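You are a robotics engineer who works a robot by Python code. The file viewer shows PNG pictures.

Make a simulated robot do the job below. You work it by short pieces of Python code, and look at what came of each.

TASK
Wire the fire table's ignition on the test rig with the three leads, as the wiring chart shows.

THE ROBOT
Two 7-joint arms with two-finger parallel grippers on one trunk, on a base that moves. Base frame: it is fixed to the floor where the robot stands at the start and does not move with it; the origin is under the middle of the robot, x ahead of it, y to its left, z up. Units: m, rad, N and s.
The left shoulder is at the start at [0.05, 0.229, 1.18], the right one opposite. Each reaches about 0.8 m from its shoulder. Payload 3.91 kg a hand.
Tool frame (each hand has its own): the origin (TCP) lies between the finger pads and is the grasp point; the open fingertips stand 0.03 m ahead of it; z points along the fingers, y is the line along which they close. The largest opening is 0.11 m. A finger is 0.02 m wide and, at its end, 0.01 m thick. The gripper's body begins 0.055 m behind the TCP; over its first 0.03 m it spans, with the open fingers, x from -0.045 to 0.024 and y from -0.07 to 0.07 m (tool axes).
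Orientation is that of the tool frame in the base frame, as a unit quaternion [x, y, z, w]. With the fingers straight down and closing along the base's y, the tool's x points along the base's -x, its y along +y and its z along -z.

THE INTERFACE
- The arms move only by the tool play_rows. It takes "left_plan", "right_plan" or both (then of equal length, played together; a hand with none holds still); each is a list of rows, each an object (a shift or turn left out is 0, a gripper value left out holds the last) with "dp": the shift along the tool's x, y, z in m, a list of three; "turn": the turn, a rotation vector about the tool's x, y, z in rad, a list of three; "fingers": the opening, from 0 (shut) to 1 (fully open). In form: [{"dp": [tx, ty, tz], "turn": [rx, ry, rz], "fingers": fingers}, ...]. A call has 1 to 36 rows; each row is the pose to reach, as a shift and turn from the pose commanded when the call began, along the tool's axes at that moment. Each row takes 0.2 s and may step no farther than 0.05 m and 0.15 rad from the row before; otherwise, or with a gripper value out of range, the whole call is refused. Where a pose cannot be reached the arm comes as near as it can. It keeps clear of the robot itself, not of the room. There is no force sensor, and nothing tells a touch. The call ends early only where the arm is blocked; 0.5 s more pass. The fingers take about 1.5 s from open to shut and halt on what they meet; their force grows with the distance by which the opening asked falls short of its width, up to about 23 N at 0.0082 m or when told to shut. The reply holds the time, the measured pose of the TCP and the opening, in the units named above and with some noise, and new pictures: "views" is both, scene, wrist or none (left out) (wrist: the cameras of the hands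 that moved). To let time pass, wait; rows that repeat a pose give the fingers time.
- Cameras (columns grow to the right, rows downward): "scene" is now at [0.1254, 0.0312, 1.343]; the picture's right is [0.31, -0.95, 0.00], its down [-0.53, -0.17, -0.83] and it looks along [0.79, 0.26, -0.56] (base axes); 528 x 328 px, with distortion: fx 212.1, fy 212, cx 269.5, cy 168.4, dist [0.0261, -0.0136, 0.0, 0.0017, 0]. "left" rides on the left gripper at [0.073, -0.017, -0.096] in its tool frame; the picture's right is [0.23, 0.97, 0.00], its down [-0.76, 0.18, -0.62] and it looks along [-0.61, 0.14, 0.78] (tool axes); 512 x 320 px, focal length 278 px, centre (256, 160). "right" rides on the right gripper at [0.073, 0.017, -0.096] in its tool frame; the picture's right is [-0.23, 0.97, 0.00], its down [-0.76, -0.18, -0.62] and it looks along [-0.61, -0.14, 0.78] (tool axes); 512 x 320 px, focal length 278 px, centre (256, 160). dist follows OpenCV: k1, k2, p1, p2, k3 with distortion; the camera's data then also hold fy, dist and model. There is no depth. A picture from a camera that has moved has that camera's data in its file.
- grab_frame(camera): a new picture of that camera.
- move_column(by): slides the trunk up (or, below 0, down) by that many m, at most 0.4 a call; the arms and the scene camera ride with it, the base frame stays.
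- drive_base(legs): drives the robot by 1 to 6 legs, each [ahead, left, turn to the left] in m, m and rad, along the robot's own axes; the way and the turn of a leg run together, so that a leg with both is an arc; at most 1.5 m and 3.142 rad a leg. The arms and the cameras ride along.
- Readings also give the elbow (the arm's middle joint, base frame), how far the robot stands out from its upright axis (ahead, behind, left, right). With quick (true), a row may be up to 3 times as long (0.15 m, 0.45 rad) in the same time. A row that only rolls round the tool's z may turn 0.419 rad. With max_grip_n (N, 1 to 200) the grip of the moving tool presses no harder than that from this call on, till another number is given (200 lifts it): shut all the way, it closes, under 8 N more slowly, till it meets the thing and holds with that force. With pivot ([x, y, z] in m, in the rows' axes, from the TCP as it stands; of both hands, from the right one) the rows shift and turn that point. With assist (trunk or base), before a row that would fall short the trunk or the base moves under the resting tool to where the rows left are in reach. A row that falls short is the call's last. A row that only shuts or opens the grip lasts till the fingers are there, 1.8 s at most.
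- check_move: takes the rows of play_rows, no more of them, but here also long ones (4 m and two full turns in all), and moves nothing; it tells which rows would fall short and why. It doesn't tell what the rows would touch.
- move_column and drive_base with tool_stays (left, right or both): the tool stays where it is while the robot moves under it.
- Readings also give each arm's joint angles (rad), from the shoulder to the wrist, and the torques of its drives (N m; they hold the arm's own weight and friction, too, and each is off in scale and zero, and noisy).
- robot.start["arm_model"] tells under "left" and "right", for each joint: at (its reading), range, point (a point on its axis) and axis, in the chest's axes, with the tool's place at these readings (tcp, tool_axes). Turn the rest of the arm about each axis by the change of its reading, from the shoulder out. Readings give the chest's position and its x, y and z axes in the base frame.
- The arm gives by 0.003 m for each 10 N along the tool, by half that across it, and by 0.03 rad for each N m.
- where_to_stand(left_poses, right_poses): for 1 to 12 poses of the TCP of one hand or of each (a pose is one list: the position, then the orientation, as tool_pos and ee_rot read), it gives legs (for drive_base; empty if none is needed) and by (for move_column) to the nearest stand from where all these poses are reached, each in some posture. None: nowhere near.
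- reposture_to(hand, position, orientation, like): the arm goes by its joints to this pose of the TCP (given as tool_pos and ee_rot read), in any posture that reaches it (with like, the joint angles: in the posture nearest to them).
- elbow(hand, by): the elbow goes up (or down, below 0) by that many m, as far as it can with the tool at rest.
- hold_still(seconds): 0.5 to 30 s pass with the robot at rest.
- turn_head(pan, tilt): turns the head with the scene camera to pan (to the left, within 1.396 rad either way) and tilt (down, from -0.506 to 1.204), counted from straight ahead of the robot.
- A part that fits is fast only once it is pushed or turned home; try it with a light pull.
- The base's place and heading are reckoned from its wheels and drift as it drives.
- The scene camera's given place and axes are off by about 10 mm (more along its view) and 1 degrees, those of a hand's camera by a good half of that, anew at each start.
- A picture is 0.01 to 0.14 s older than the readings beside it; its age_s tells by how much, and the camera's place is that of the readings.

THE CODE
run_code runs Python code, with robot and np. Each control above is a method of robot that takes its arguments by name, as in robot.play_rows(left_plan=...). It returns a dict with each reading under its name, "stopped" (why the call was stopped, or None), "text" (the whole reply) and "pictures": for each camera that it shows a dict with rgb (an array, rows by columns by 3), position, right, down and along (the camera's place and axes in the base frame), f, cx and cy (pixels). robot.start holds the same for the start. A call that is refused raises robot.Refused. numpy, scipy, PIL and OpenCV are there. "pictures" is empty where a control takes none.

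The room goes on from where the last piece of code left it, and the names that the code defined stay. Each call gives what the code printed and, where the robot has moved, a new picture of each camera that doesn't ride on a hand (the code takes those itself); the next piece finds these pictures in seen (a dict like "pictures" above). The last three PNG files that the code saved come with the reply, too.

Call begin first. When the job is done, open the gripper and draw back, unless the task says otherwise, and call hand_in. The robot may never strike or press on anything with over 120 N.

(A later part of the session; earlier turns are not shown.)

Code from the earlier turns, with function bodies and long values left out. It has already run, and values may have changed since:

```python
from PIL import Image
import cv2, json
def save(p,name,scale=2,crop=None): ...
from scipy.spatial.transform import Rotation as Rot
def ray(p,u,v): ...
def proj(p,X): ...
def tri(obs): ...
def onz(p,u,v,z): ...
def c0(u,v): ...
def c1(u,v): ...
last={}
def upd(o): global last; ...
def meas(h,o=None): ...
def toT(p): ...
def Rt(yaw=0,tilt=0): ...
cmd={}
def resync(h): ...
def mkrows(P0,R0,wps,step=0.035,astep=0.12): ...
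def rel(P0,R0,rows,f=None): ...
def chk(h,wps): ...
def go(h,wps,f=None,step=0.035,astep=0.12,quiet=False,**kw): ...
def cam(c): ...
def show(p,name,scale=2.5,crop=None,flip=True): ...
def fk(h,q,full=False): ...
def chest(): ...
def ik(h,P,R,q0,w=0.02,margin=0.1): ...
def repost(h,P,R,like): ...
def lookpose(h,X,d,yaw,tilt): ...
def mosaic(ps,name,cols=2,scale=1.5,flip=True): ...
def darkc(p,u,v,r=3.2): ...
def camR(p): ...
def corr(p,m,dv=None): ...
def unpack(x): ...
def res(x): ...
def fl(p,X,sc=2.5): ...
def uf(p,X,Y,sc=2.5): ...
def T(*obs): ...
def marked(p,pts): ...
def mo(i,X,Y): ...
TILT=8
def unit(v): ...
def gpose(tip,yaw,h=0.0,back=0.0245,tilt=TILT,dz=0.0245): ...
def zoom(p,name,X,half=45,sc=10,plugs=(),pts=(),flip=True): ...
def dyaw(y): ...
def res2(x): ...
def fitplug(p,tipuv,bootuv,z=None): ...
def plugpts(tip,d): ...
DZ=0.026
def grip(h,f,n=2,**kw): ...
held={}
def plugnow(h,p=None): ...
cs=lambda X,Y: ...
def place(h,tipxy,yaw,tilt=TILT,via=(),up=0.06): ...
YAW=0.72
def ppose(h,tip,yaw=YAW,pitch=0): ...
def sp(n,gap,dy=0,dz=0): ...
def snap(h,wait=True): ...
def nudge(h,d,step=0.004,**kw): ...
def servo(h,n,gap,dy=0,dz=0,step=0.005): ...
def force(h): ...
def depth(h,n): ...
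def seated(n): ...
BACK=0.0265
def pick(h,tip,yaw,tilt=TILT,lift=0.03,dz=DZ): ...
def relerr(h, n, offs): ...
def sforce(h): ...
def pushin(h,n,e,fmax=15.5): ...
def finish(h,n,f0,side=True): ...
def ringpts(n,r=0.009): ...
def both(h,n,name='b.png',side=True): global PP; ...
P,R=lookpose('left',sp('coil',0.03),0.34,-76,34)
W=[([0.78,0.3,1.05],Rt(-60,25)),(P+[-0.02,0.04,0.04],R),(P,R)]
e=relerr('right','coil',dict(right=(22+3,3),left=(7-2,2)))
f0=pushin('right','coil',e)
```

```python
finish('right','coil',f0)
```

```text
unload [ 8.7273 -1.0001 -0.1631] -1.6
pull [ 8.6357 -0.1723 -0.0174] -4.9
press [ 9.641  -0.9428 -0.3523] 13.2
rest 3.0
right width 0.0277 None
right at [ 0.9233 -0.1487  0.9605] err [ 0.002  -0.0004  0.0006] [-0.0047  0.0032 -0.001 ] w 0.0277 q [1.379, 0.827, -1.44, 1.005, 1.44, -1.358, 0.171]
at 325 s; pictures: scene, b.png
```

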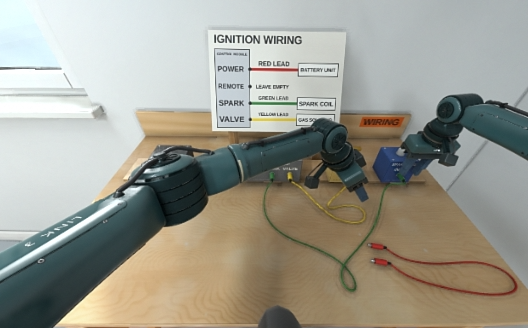

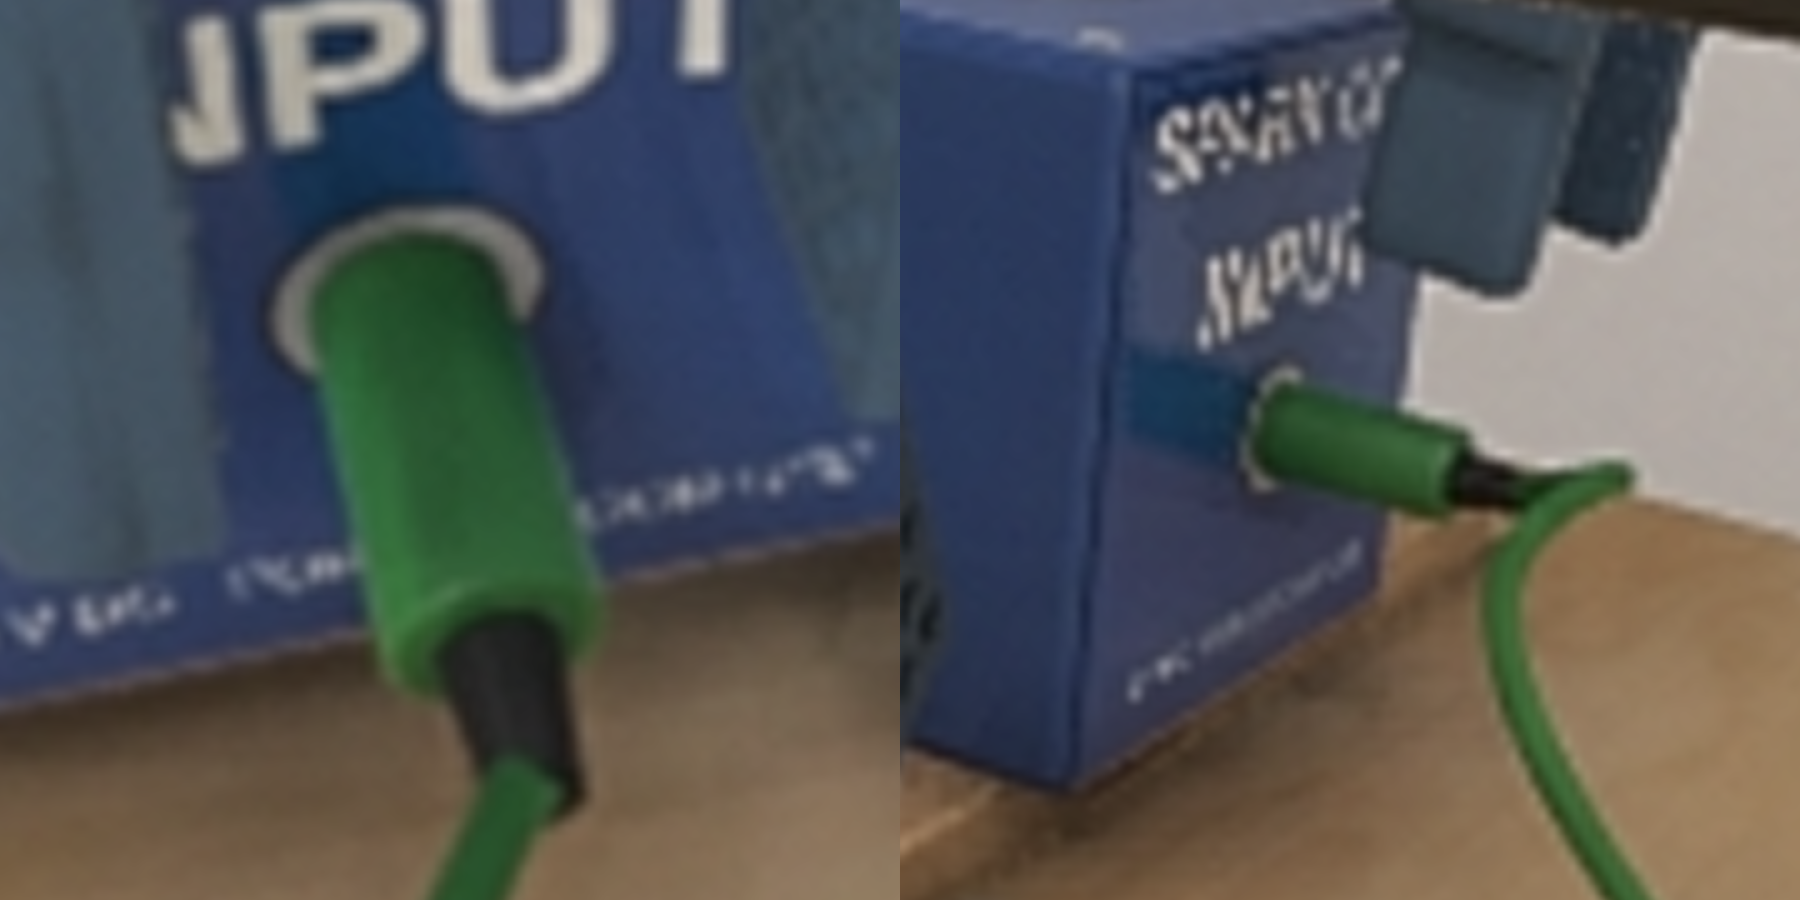

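```python
go('left',[([0.80,0.12,1.04],Rt(-70,30)),([0.72,0.56,1.06],Rt(-20,10))])
go('right',[([0.87,-0.15,1.03],Rt(0,8)),([0.78,-0.13,1.04],Rt(45,8))])
Sc=cam('scene')
tip,yaw=fitplug(Sc,(Sc,367.5,245),(Sc,386,248))
P,R=gpose(tip,yaw,0.04,BACK,TILT,DZ);print(P)
W=[(P+[0,0,0.05],R),(P,R)]
print(chk('right',W));go('right',W,f=0.28)
A=snap('right');zoom(A,'b.png',tip-0.02*dyaw(yaw),plugs=[(tip,dyaw(yaw))]);show(A,'a.png')
```

```text
left at [0.7184 0.5604 1.0603] err [-0.0016  0.0004  0.0003] [-0.0002 -0.0021  0.0035] w 0.0656 q [1.435, 1.295, -1.304, 2.157, 1.529, -1.55, 0.504]
right at [ 0.7811 -0.1298  1.0393] err [ 0.0011  0.0002 -0.0007] [0.0007 0.003  0.0046] w 0.0277 q [1.401, 1.283, -1.326, 1.731, 1.585, -1.529, -0.342]
len 0.04428593940022027 yaw 80.25223083128125 tip [0.7344 0.0151 0.8568]
[ 0.7293 -0.0146  0.9225]
every row is in reach
right at [ 0.7316 -0.016   0.9197] err [ 0.0023 -0.0014 -0.0028] [ 0.0003 -0.0012  0.0039] w 0.0305 q [1.253, 1.164, -1.539, 1.965, 1.431, -1.264, -0.597]
at 334 s; pictures: scene, b.png, a.png
```

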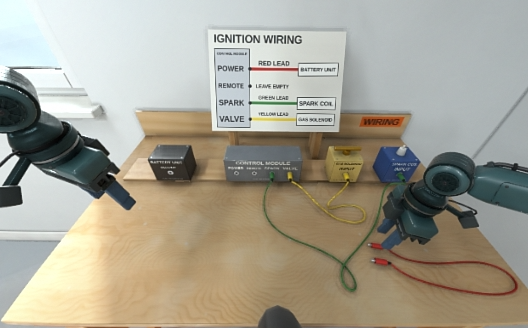

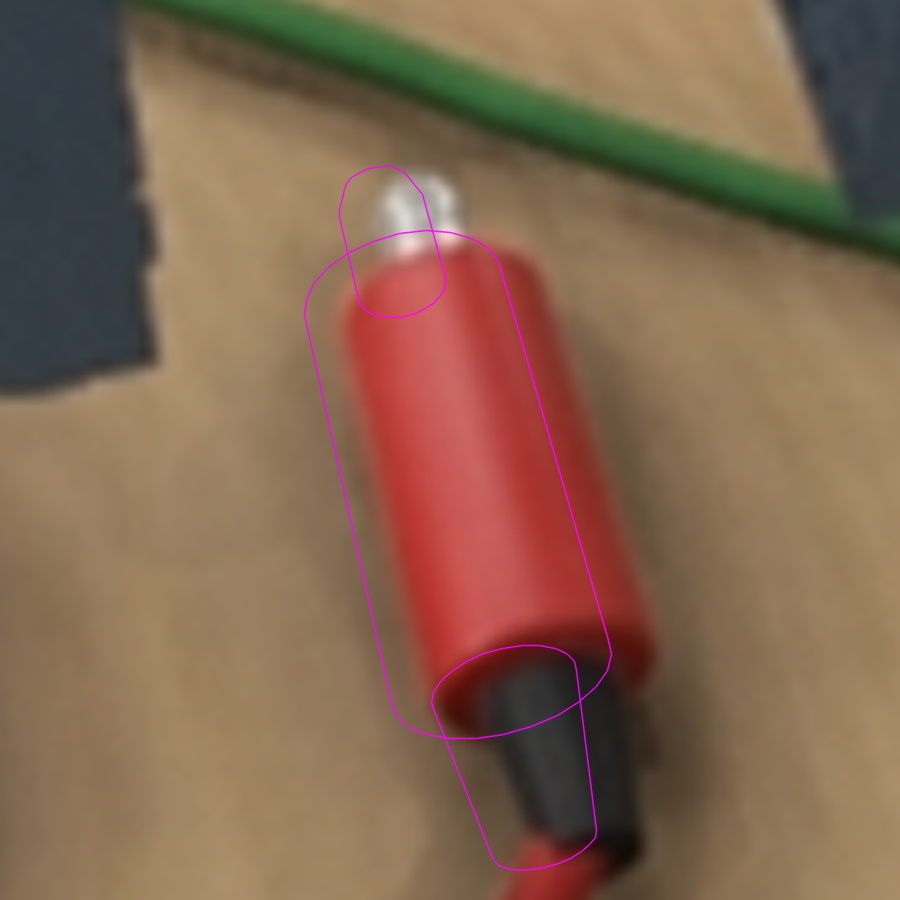

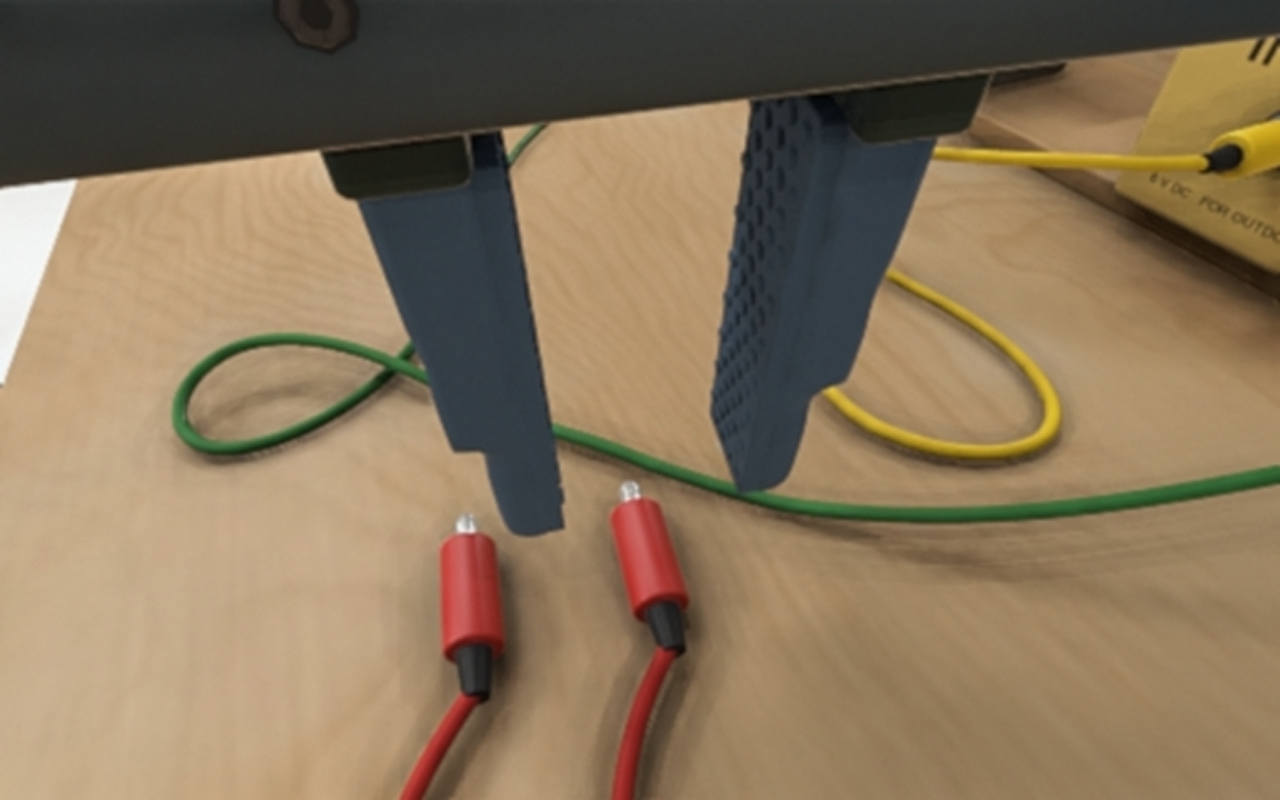

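```python
tip,yaw=fitplug(A,A['back'](419,212),A['back'](588,846))
pick('right',tip,yaw)
place('right',(0.78,0.37),50,via=[([0.73,0.0,1.0],Rt(80,8)),([0.75,0.30,1.0],Rt(60,8))])
A=snap('right');show(A,'a.png')
```

```text
len 0.04224381445020652 yaw 80.15733152640246 tip [0.7365 0.0139 0.8568]
right at [ 0.7317 -0.0159  0.8811] err [ 0.0004 -0.0002 -0.0009] [-0.0014 -0.0022  0.004 ] w 0.0305 q [1.178, 1.129, -1.567, 1.906, 1.37, -1.182, -0.607]
right width 0.0116 None
in tool (array([-0.0262,  0.    ,  0.0297]), array([-0.9903,  0.    ,  0.1392]))
right at [ 0.7319 -0.0165  0.9119] err [ 0.0006 -0.0008 -0.0006] [-0.0014 -0.0022  0.004 ] w 0.0116 q [1.223, 1.157, -1.529, 1.951, 1.415, -1.251, -0.602]
right at [0.7611 0.3455 0.9124] err [ 0.0004 -0.0015 -0.0001] [-0.0029  0.0029  0.0042] w 0.0116 q [1.309, 0.058, -1.618, 1.44, 1.248, -1.36, 0.541]
right at [0.7608 0.3473 0.8827] err [ 0.0002  0.0004 -0.0003] [ 0.0003 -0.0002  0.0041] w 0.0116 q [1.258, 0.047, -1.648, 1.401, 1.206, -1.314, 0.529]
right width 0.0326 None
right at [0.7609 0.3466 0.9427] err [ 0.0003 -0.0003  0.0002] [ 0.0003 -0.0002  0.0041] w 0.0326 q [1.344, 0.063, -1.566, 1.475, 1.274, -1.422, 0.55]
at 345 s; pictures: scene, a.png
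```

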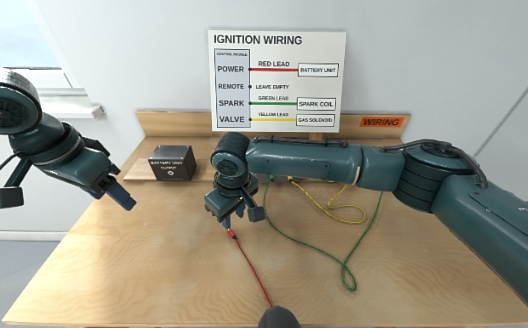

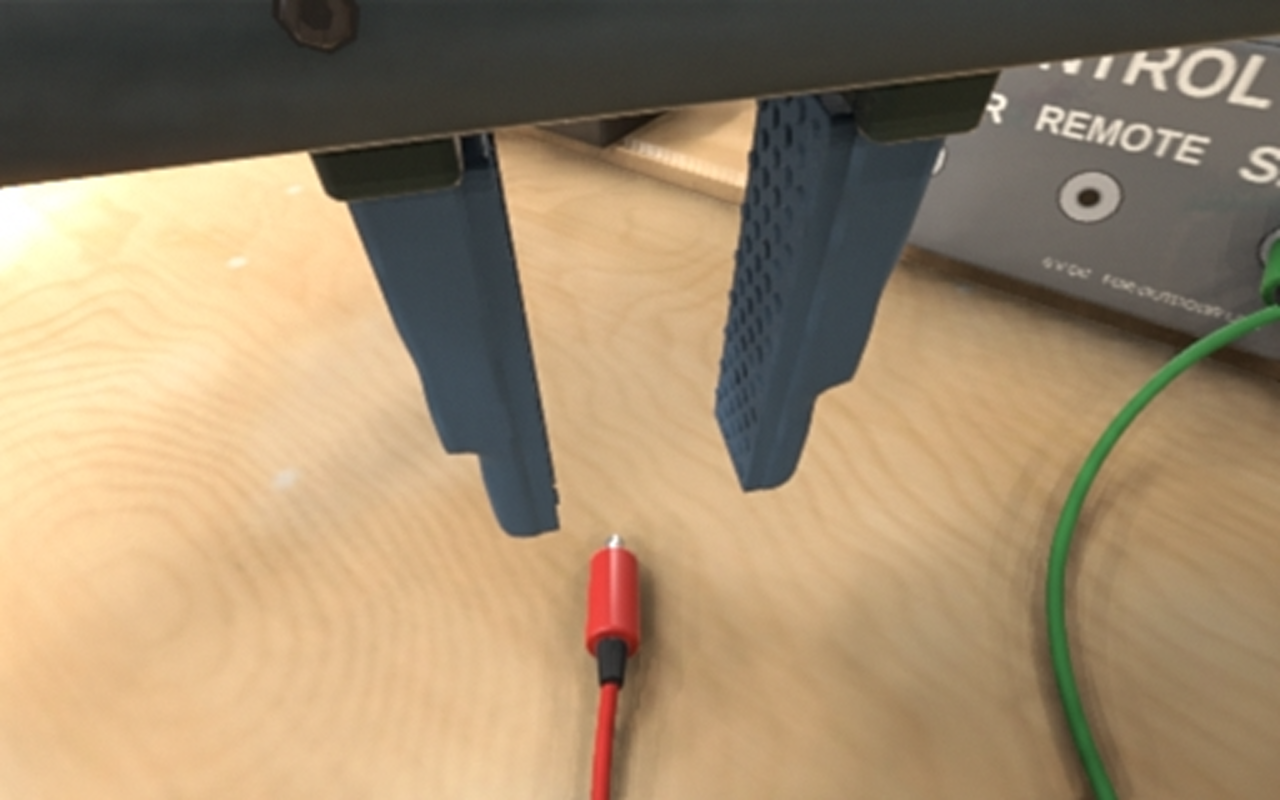

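```python
def redc(p):
    im=p['rgb'].astype(int);m=((im[...,0]>1.9*im[...,1])&(im[...,0]>100)).astype(np.uint8)
    m=cv2.morphologyEx(m,cv2.MORPH_OPEN,np.ones((9,9),np.uint8));ys,xs=np.nonzero(m);return np.array([xs.mean(),ys.mean()])
B=snap('right',False);dpx=redc(B)-redc(A);print('moved px',dpx)
a=uf(B,614,545);b=uf(B,610,684)
tip,yaw=fitplug(B,(B,a[1]+dpx[0],a[2]+dpx[1]),(B,b[1]+dpx[0],b[2]+dpx[1]))
pick('right',tip,yaw,lift=0.01)
o=robot.turn_head(pan=-0.1,tilt=0.85)
Sc=cam('scene');show(Sc,'s.png',2.5,None,False)
A=snap('right');show(A,'a.png')
```

```text
moved px [-0.0175  0.0037]
len 0.037637022688150376 yaw 37.62392197912128 tip [0.7774 0.3735 0.8568]
right at [0.754  0.3555 0.8819] err [ 0.0004  0.0004 -0.0001] [-0.0009  0.0026  0.0031] w 0.0326 q [1.25, 0.017, -1.642, 1.403, 1.168, -1.347, 0.782]
right width 0.0117 None
in tool (array([-0.0262,  0.    ,  0.0297]), array([-0.9903,  0.    ,  0.1392]))
right at [0.7542 0.3551 0.8925] err [ 0.0007  0.     -0.    ] [-0.0009  0.0026  0.0031] w 0.0117 q [1.265, 0.021, -1.628, 1.417, 1.18, -1.367, 0.784]
at 350 s; pictures: scene, s.png, a.png
```

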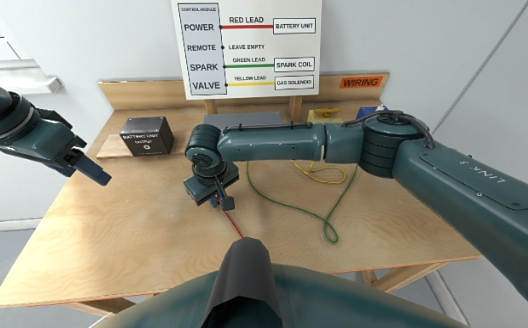

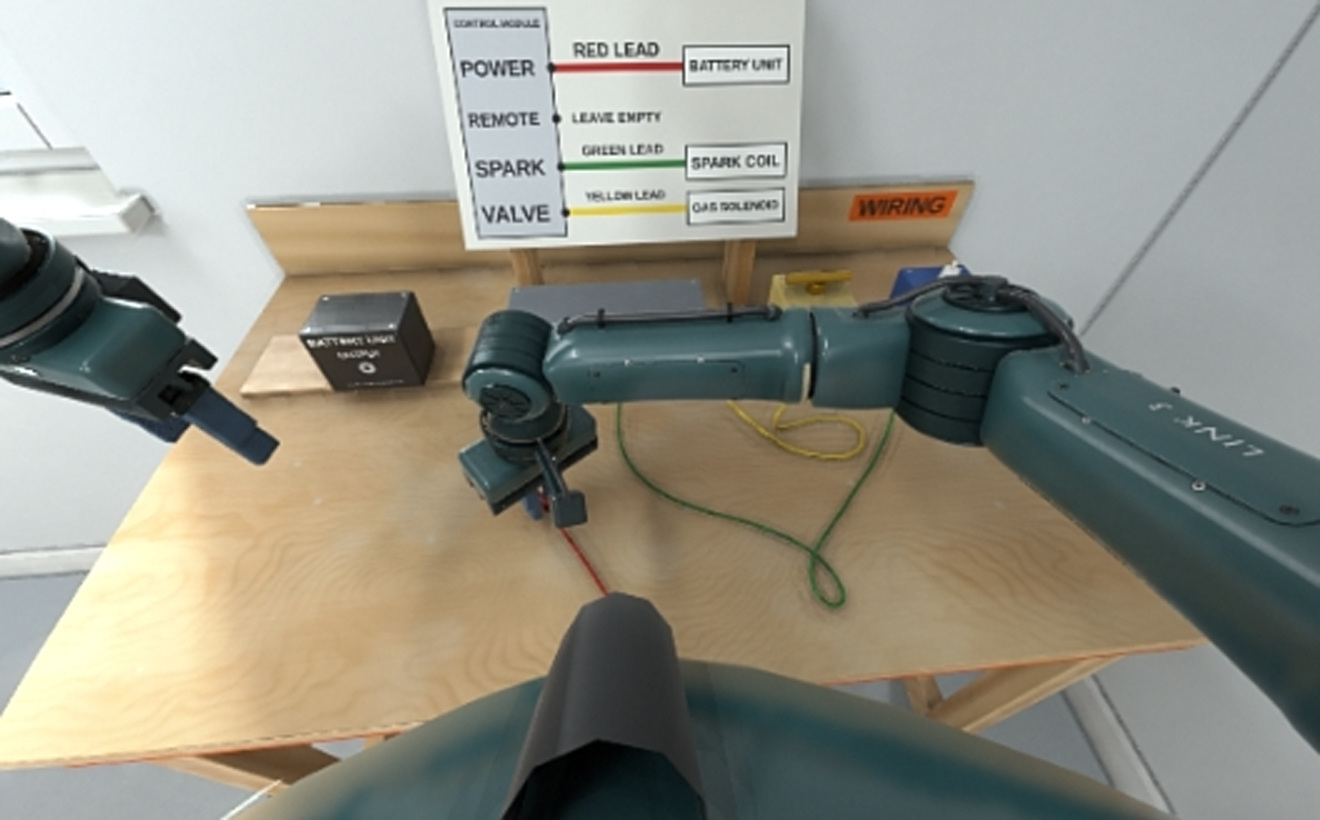

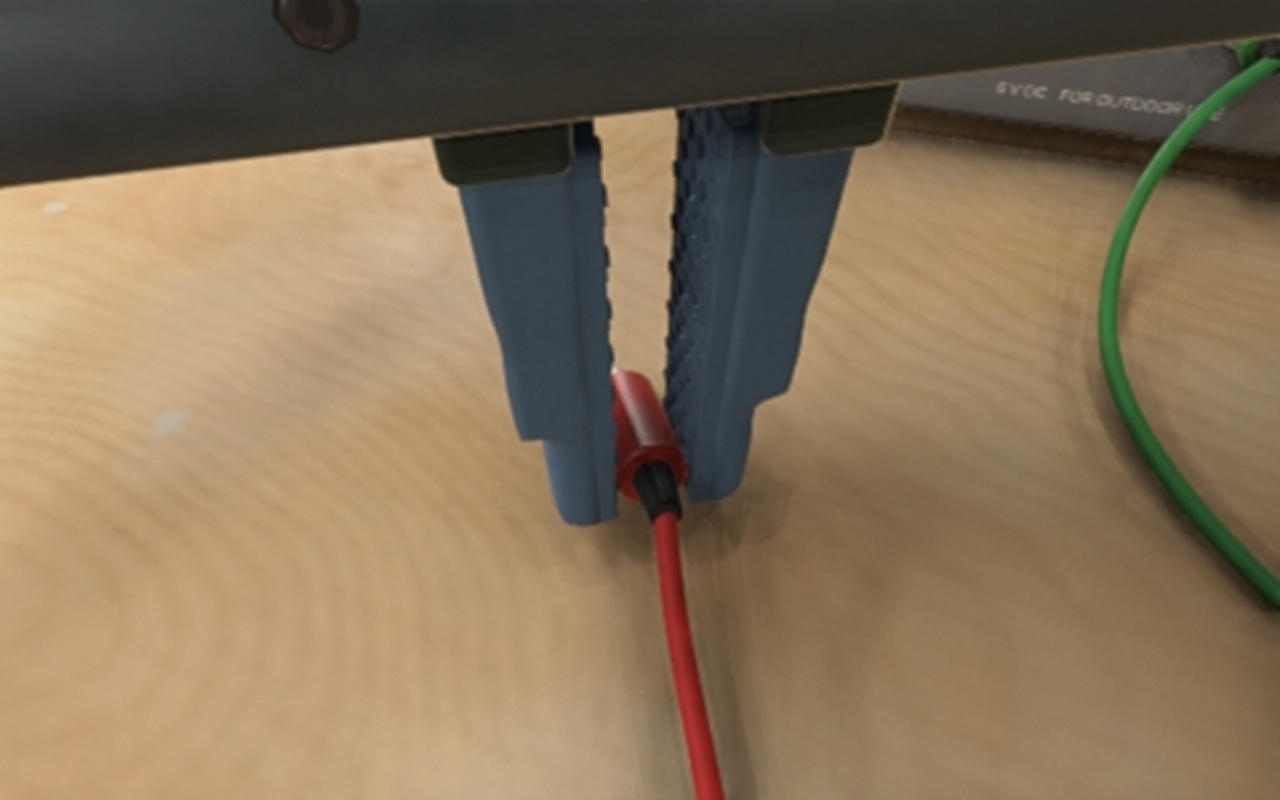

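```python
robot.turn_head(pan=0,tilt=0.72)
W=[([0.62,0.70,1.05],Rt(-70,15)),([0.52,0.70,0.99],Rt(-90,22))]
print(chk('left',W))
go('left',W,f=1.0)
A=snap('left');show(A,'a.png')
```

```text
every row is in reach
left at [0.517  0.7028 0.9908] err [-0.003   0.0028  0.0008] [ 0.0022 -0.0005 -0.0039] w 0.11 q [1.396, 2.135, -1.649, 2.169, 1.913, -1.337, -1.635]
at 355 s; pictures: scene, a.png
```

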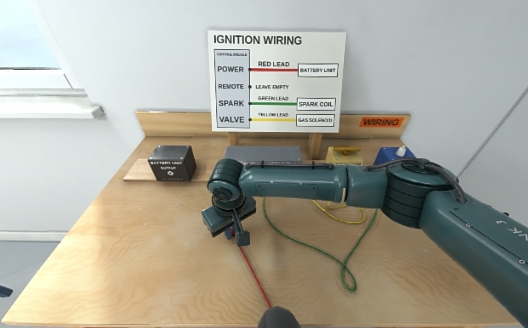

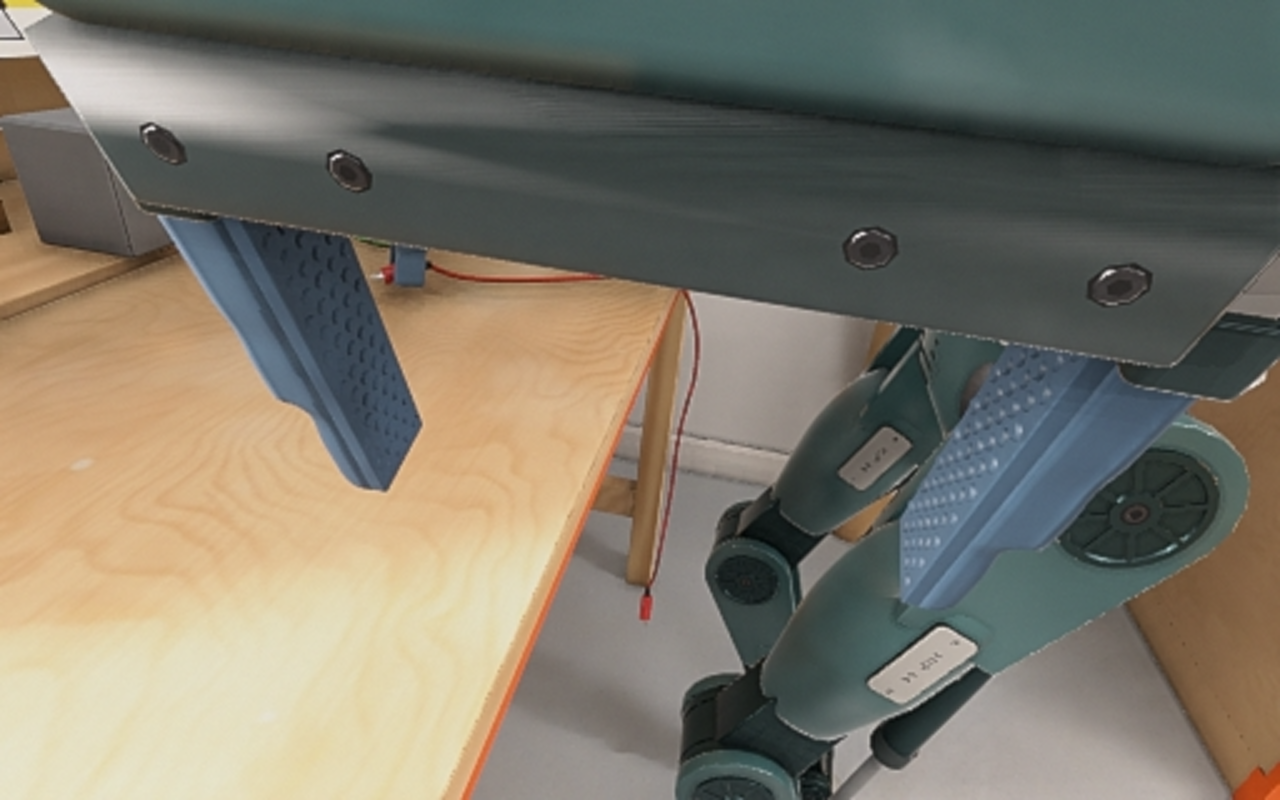

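```python
W=[([0.73,0.33,1.02],Rt(35,15)),([0.71,0.28,1.18],Rt(30,40)),([0.71,0.26,1.33],Rt(30,65)),([0.72,0.26,1.45],Rt(30,80)),([0.74,0.30,1.55],Rt(35,90)),([0.76,0.45,1.55],Rt(45,90))]
print(chk('right',W))
go('right',W[:3],step=0.015,astep=0.08)
print(last['right_joint torques'],last['right_gripper_width'])
A=snap('left');show(A,'a.png')
```

```text
every row is in reach
right at [0.7104 0.2598 1.3308] err [ 0.0004 -0.0002  0.0008] [0.0001 0.0017 0.0038] w 0.0117 q [1.852, 0.473, -1.03, 2.227, 1.101, -1.58, 1.206]
[14.16, -0.82, 5.52, -2.62, -0.63, 0.36, 0.06] 0.0117
at 363 s; pictures: scene, a.png
```

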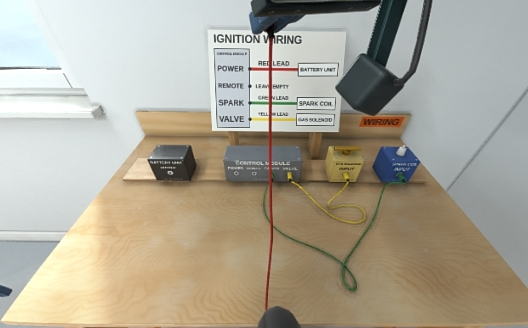

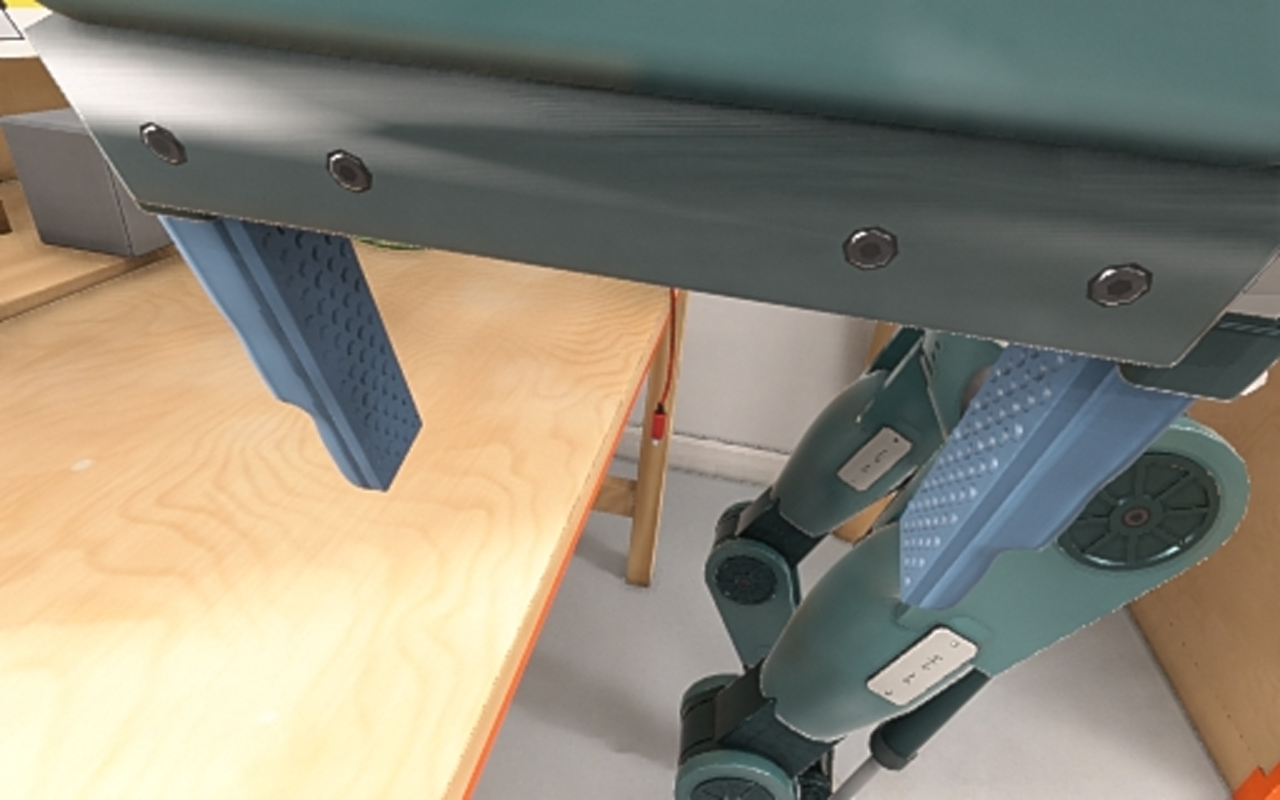

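```python
go('right',([0.68,0.30,1.44],Rt(35,80)),step=0.012,astep=0.06)
print(last['right_joint torques'],last['right_gripper_width'])
go('left',([0.53,0.68,0.98],Rt(-90,32)))
A=snap('left');show(A,'a.png')
```

```text
!!STOP None [ 0.0104 -0.0121 -0.0363] [-0.0496  0.0712 -0.0308] t: 364.6
left_tool_pos: [0.365, 0.7924, 0.9912]
left_ee_rot: [0.621, 0.761, -0.12, 0.147]
left_gripper_width: 0.11
left_joint angles: [1.41, 2.133, -1.656, 2.171, 1.908, -1.344, -1.628]
left_joint torques: [-0.76, 1.73, 4.34, -0.99, 0.28, -0.06, -0.07]
left_elbow: [0.0679, 0.7919, 1.2378]
right_tool_pos: [0.6182, 0.4212, 1.4037]
right_ee_rot: [-0.303, 0.733, 0.232, 0.563]
right_gripper_width: 0.0117
right_joint angles: [1.962, 0.391, -0.976, 2.15, 1.044, -1.539, 1.199]
right_joint torques: [12.53, 0.93, 5.65, -2.52, -0.66, 0.48, -0.02]
right_elbow: [0.6459, 0.0627, 1.3355]
right hand out of reach, approached as far as the arm can: row 8 (row 8: the arm would meet the robot's body; short by 0.007 m and 0.017 rad)
right joints allow a turn about the tool's z of: [2.094, -4.363]
trunk travel left (down, up): [-0.434, 0.069]
robot x, y, heading: [0.264, 0.3183, 0.206]
stands out: [0.4, 0.295, 0.575, 0.399]
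chest position: [0.2662, 0.3209, 1.2148]
chest axes: [[0.9783, 0.2074, 0.0], [-0.2074, 0.9783, 0.0], [0.0001, 0.0, 1.0]]
head pan, tilt: [0.0, 0.721]
[12.53, 0.93, 5.65, -2.52, -0.66, 0.48, -0.02] 0.0117
left at [0.5298 0.6811 0.981 ] err [-0.0002  0.0011  0.001 ] [ 0.0011 -0.0025 -0.0005] w 0.11 q [1.429, 2.07, -1.747, 2.1, 2.054, -1.307, -1.703]
at 366 s; pictures: scene, a.png
```

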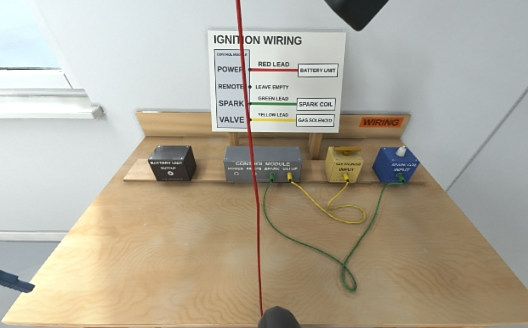

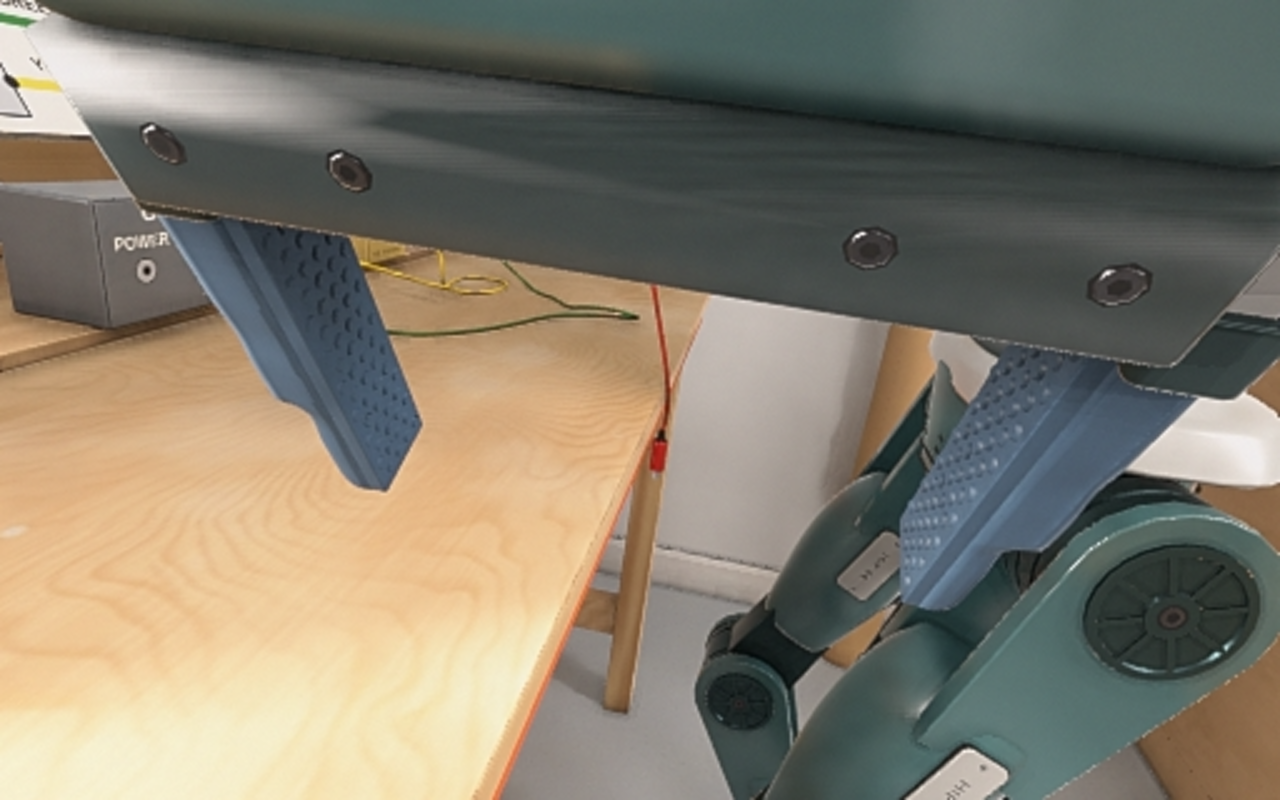

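```python
W=[([0.73,0.29,1.425],Rt(35,78)),([0.735,0.30,1.46],Rt(35,82)),([0.74,0.31,1.50],Rt(35,85))]
print(chk('right',W))
for w in W[:2]:
    go('right',w,step=0.008,astep=0.06);print(last['right_joint torques'],last['right_gripper_width'])
A=snap('left');show(A,'a.png',6,(190,100,330,230))
```

```text
every row is in reach
right at [0.7297 0.2889 1.4237] err [-0.0003 -0.0011 -0.0013] [0.0075 0.0034 0.0025] w 0.0117 q [1.913, 0.408, -0.974, 2.044, 0.991, -1.412, 1.079]
[15.37, -0.28, 6.01, -3.39, -0.48, 0.66, -0.03] 0.0117
right at [0.7344 0.2985 1.4604] err [-0.0006 -0.0015  0.0004] [0.0055 0.0018 0.0007] w 0.0117 q [1.953, 0.36, -0.962, 1.955, 0.948, -1.381, 1.051]
[15.08, 0.43, 5.98, -2.73, -0.57, 0.51, 0.16] 0.0117
at 370 s; pictures: scene, a.png
```

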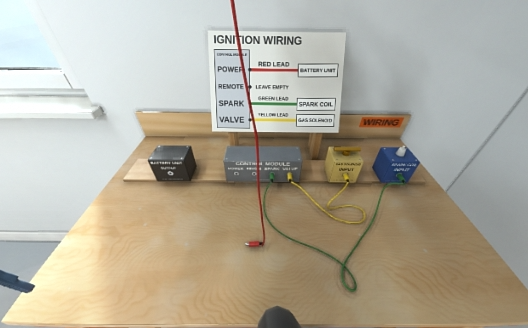

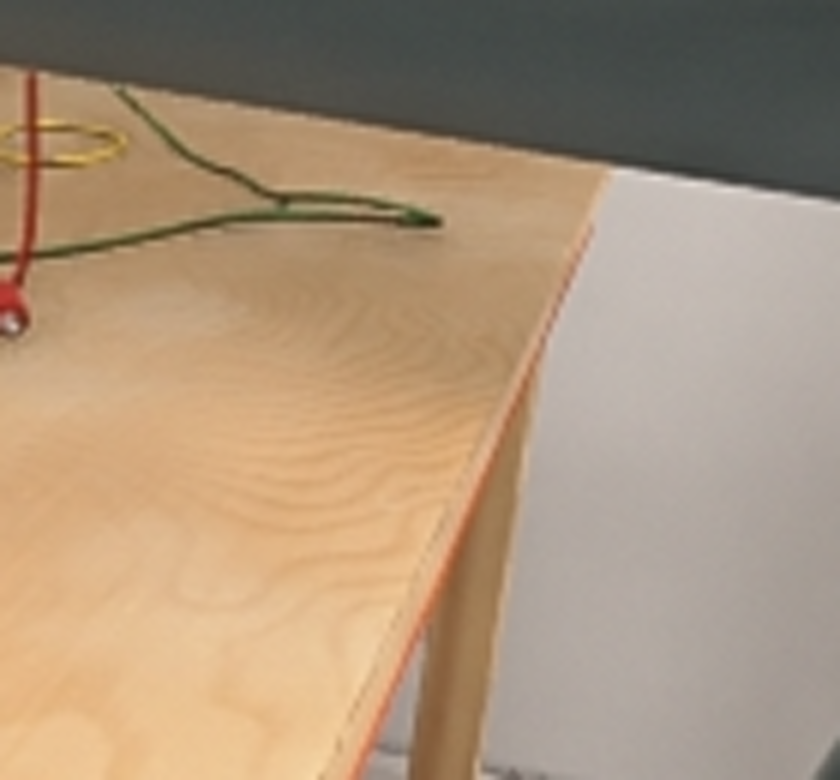

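```python
go('left',([0.66,0.66,1.06],Rt(-40,10)))
W=[([0.74,0.20,1.42],Rt(25,75)),([0.74,0.08,1.32],Rt(10,55)),([0.73,-0.04,1.18],Rt(-10,35)),([0.72,-0.13,1.06],Rt(-30,20))]
print(chk('right',W))
go('right',W[:2],step=0.012,astep=0.06)
```

```text
left at [0.6581 0.6616 1.0604] err [-0.0019  0.0016  0.0004] [ 0.0004 -0.0012 -0.0015] w 0.11 q [1.398, 1.686, -1.29, 2.154, 1.688, -1.48, -0.232]
every row is in reach
right at [0.7404 0.0775 1.3173] err [ 0.0004 -0.0025 -0.0027] [0.0028 0.0034 0.0049] w 0.0117 q [1.792, 0.923, -0.915, 2.241, 1.321, -1.719, 1.047]
at 379 s; pictures: scene
```

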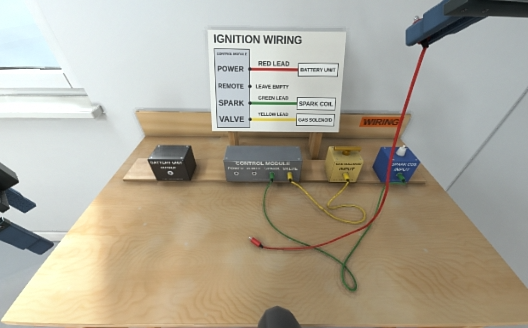

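```python
go('right',([0.74,-0.06,1.22],Rt(-5,40)),step=0.012,astep=0.06)
Sc=snapS=cam('scene');show(Sc,'s.png',10,(225,215,305,275),False)
```

```text
right at [ 0.7393 -0.0612  1.2179] err [-0.0007 -0.0012 -0.0021] [0.0053 0.0019 0.0054] w 0.0117 q [1.567, 1.347, -0.96, 2.258, 1.379, -1.646, 0.932]
at 383 s; pictures: scene, s.png
```

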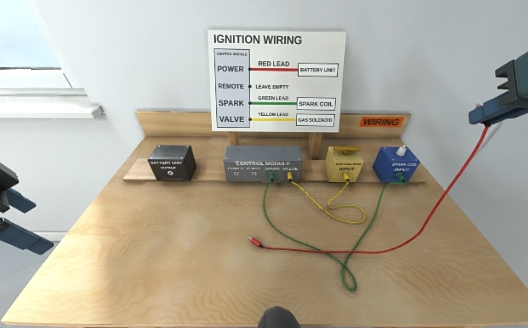

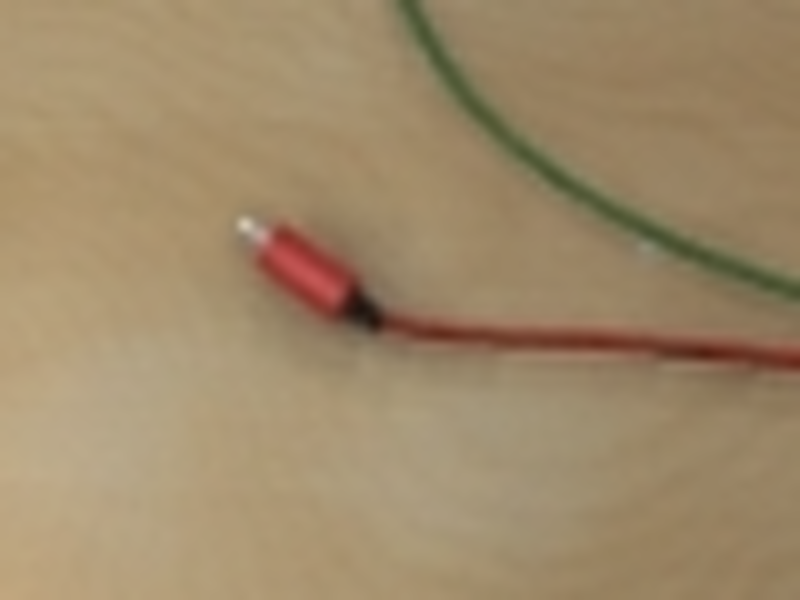

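```python
tip,yaw=fitplug(Sc,(Sc,225+24.7-.45,215+22.8-.45),(Sc,225+37.8-.45,215+32-.45))
P,R=gpose(tip,yaw,0.04,BACK,TILT,DZ);print(P)
W=[([0.72,0.42,1.02],Rt(25,8)),(P,R)]
print(chk('left',W));go('left',W,f=0.3)
A=snap('left');zoom(A,'b.png',tip-0.02*dyaw(yaw),plugs=[(tip,dyaw(yaw))])
```

```text
len 0.04369931265689752 yaw 54.13275855144784 tip [0.7534 0.3187 0.8568]
[0.7357 0.2943 0.9225]
every row is in reach
left at [0.7337 0.2928 0.922 ] err [-0.002  -0.0015 -0.0005] [ 0.0076 -0.0022 -0.0011] w 0.0335 q [1.236, 0.307, -1.524, 1.759, 1.147, -1.682, 2.375]
at 387 s; pictures: scene, b.png
```

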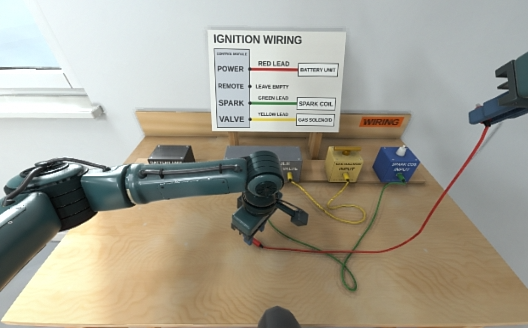

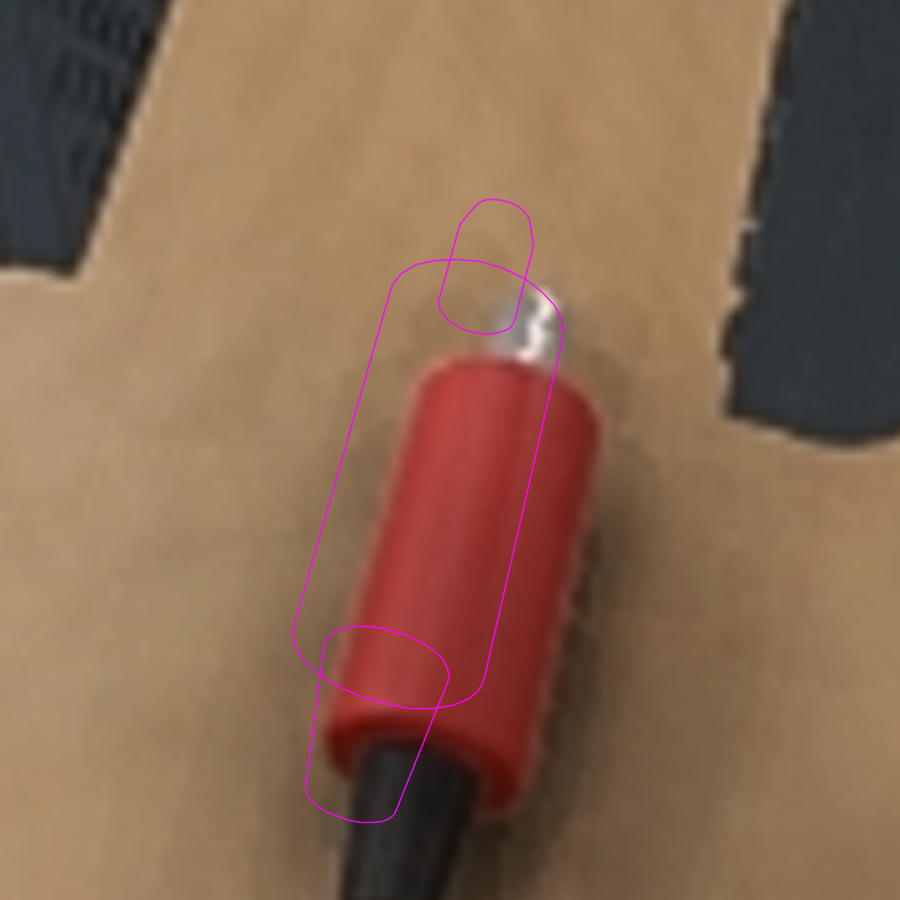

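```python
tip,yaw=fitplug(A,A['back'](531,325),A['back'](386,915))
pick('left',tip,yaw,lift=0.05)
def go2(wl,wr,step=0.02,astep=0.08):
    rl=mkrows(*cmd['left'],[wl],step,astep);rr=mkrows(*cmd['right'],[wr],step,astep);n=max(len(rl),len(rr));assert n<=36
    def interp(h,w):
        P0,R0=cmd[h];rv=Rot.from_matrix(R0.T@w[1]).as_rotvec()
        return [(P0+(np.array(w[0])-P0)*i/n,R0@Rot.from_rotvec(rv*i/n).as_matrix()) for i in range(1,n+1)]
    rl,rr=interp('left',wl),interp('right',wr)
    o=upd(robot.play_rows(left_plan=rel(*cmd['left'],rl),right_plan=rel(*cmd['right'],rr)))
    cmd['left']=rl[-1];cmd['right']=rr[-1];ok=True
    for h in ('left','right'):
        e=meas(h)[0]-cmd[h][0];print(h,meas(h)[0],e,o[h+'_gripper_width'],o[h+'_joint angles'])
        if np.linalg.norm(e)>0.008: print('!!',o['text']);resync(h);ok=False
    return ok
if go2(([0.76,0.42,1.02],Rt(20,8)),([0.77,0.05,1.10],Rt(0,30))):
    go2(([0.78,0.55,1.02],Rt(-20,10)),([0.80,0.24,1.03],Rt(0,28)))
A=snap('right');show(A,'a.png')
```

```text
len 0.04197838580489016 yaw 53.882573208395286 tip [0.7526 0.311  0.8568]
left at [0.7338 0.2885 0.8813] err [-0.001   0.0018 -0.0007] [-0.0001  0.0012  0.0032] w 0.0335 q [1.18, 0.284, -1.58, 1.689, 1.087, -1.599, 2.361]
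left width 0.0119 None
in tool (array([-0.0262,  0.    ,  0.0297]), array([-0.9903,  0.    ,  0.1392]))
left at [0.7349 0.2877 0.9327] err [0.     0.0011 0.0002] [-0.0008  0.0031  0.0032] w 0.0119 q [1.246, 0.293, -1.504, 1.752, 1.166, -1.7, 2.375]
left [0.7598 0.4213 1.0201] [-0.0002  0.0013  0.0001] 0.0119 [1.415, 0.738, -1.415, 1.976, 1.346, -1.663, 1.56]
right [0.7691 0.0504 1.0982] [-0.0009  0.0004 -0.0018] 0.0117 [1.386, 1.007, -1.19, 2.244, 1.14, -1.606, 1.159]
left [0.7782 0.5495 1.0213] [-0.0018 -0.0005  0.0013] 0.0119 [1.381, 1.121, -1.36, 1.934, 1.429, -1.478, 0.449]
right [0.7986 0.2409 1.0305] [-0.0014  0.0009  0.0005] 0.0117 [1.354, 0.354, -1.391, 1.88, 0.916, -1.67, 1.435]
at 396 s; pictures: scene, a.png
```

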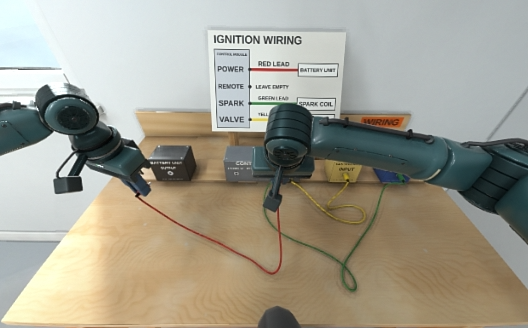

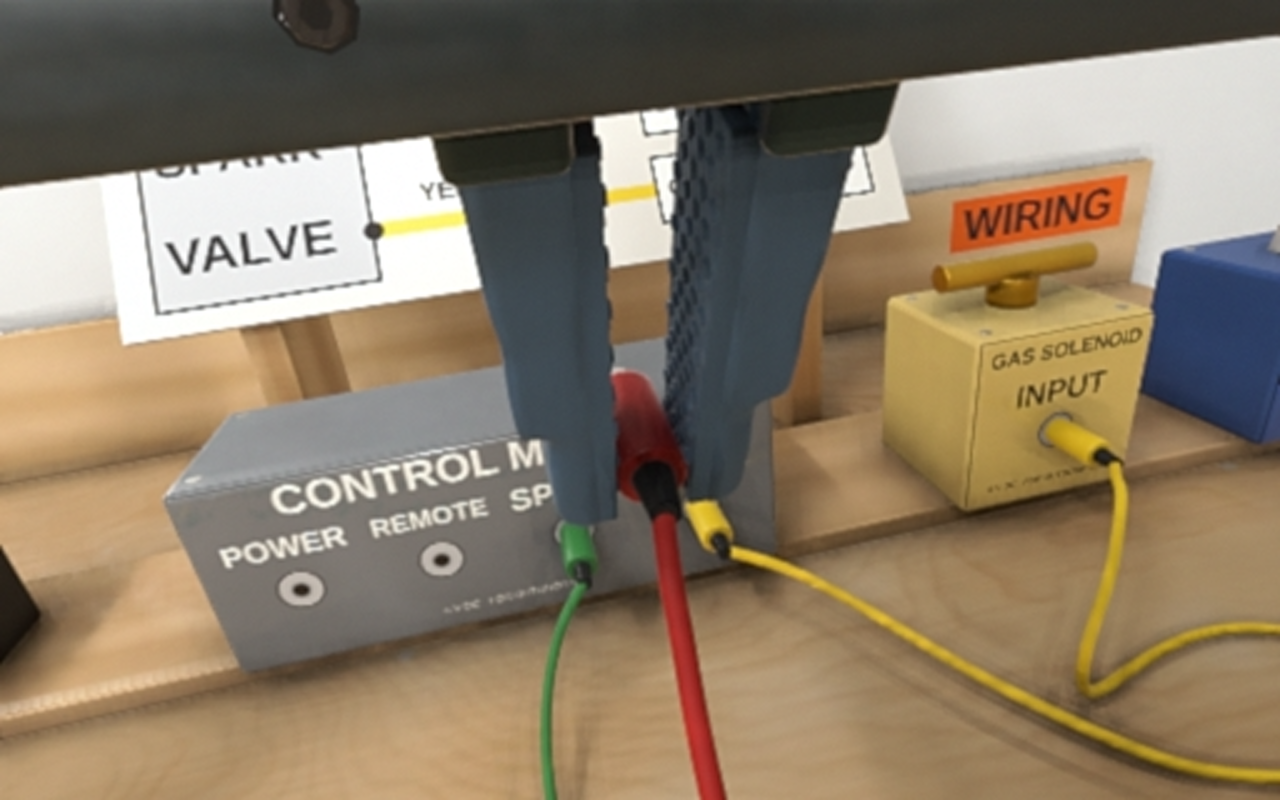

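```python
Rr=Rt(YAW,22);Pr=np.array([0.86,0.33,0.99])
X=Pr+Rr@np.array([-0.005,0,0.026])
P,R=lookpose('left',X+[-0.075,0,0.01],0.27,-92,36);print(X,P)
print(chk('right',[(Pr,Rr)]),chk('left',[(P,R)]))
go('left',(P+[0,0.04,0],R),step=0.02,astep=0.08)
go('right',(Pr,Rr),step=0.02)
go('left',(P,R),step=0.02)
Lp=snap('left');Rp=snap('right',False);show(Lp,'a.png')
z1=zoom(Lp,None,X,plugs=[plugnow('right',Rp)]);z2=zoom(Rp,None,X,plugs=[plugnow('right',Rp)])
Image.fromarray(np.hstack([z1,z2])).save('b.png')
```

```text
[0.8744 0.3302 0.9678] [0.7835 0.4724 1.0166]
every row is in reach every row is in reach
left at [0.7816 0.5127 1.0151] err [-0.0019  0.0004 -0.0015] [ 0.0024  0.0007 -0.0002] w 0.0119 q [1.236, 1.115, -1.269, 1.682, 1.988, -1.299, -1.143]
right at [0.8606 0.3309 0.989 ] err [ 0.0006  0.0009 -0.001 ] [-0.0012 -0.0004  0.0006] w 0.0117 q [1.346, 0.009, -1.422, 1.292, 0.953, -1.522, 1.243]
left at [0.7817 0.4718 1.0171] err [-0.0019 -0.0006  0.0005] [0.0023 0.0038 0.0004] w 0.0119 q [1.239, 1.045, -1.272, 1.733, 1.937, -1.258, -1.025]
at 403 s; pictures: scene, a.png, b.png
```

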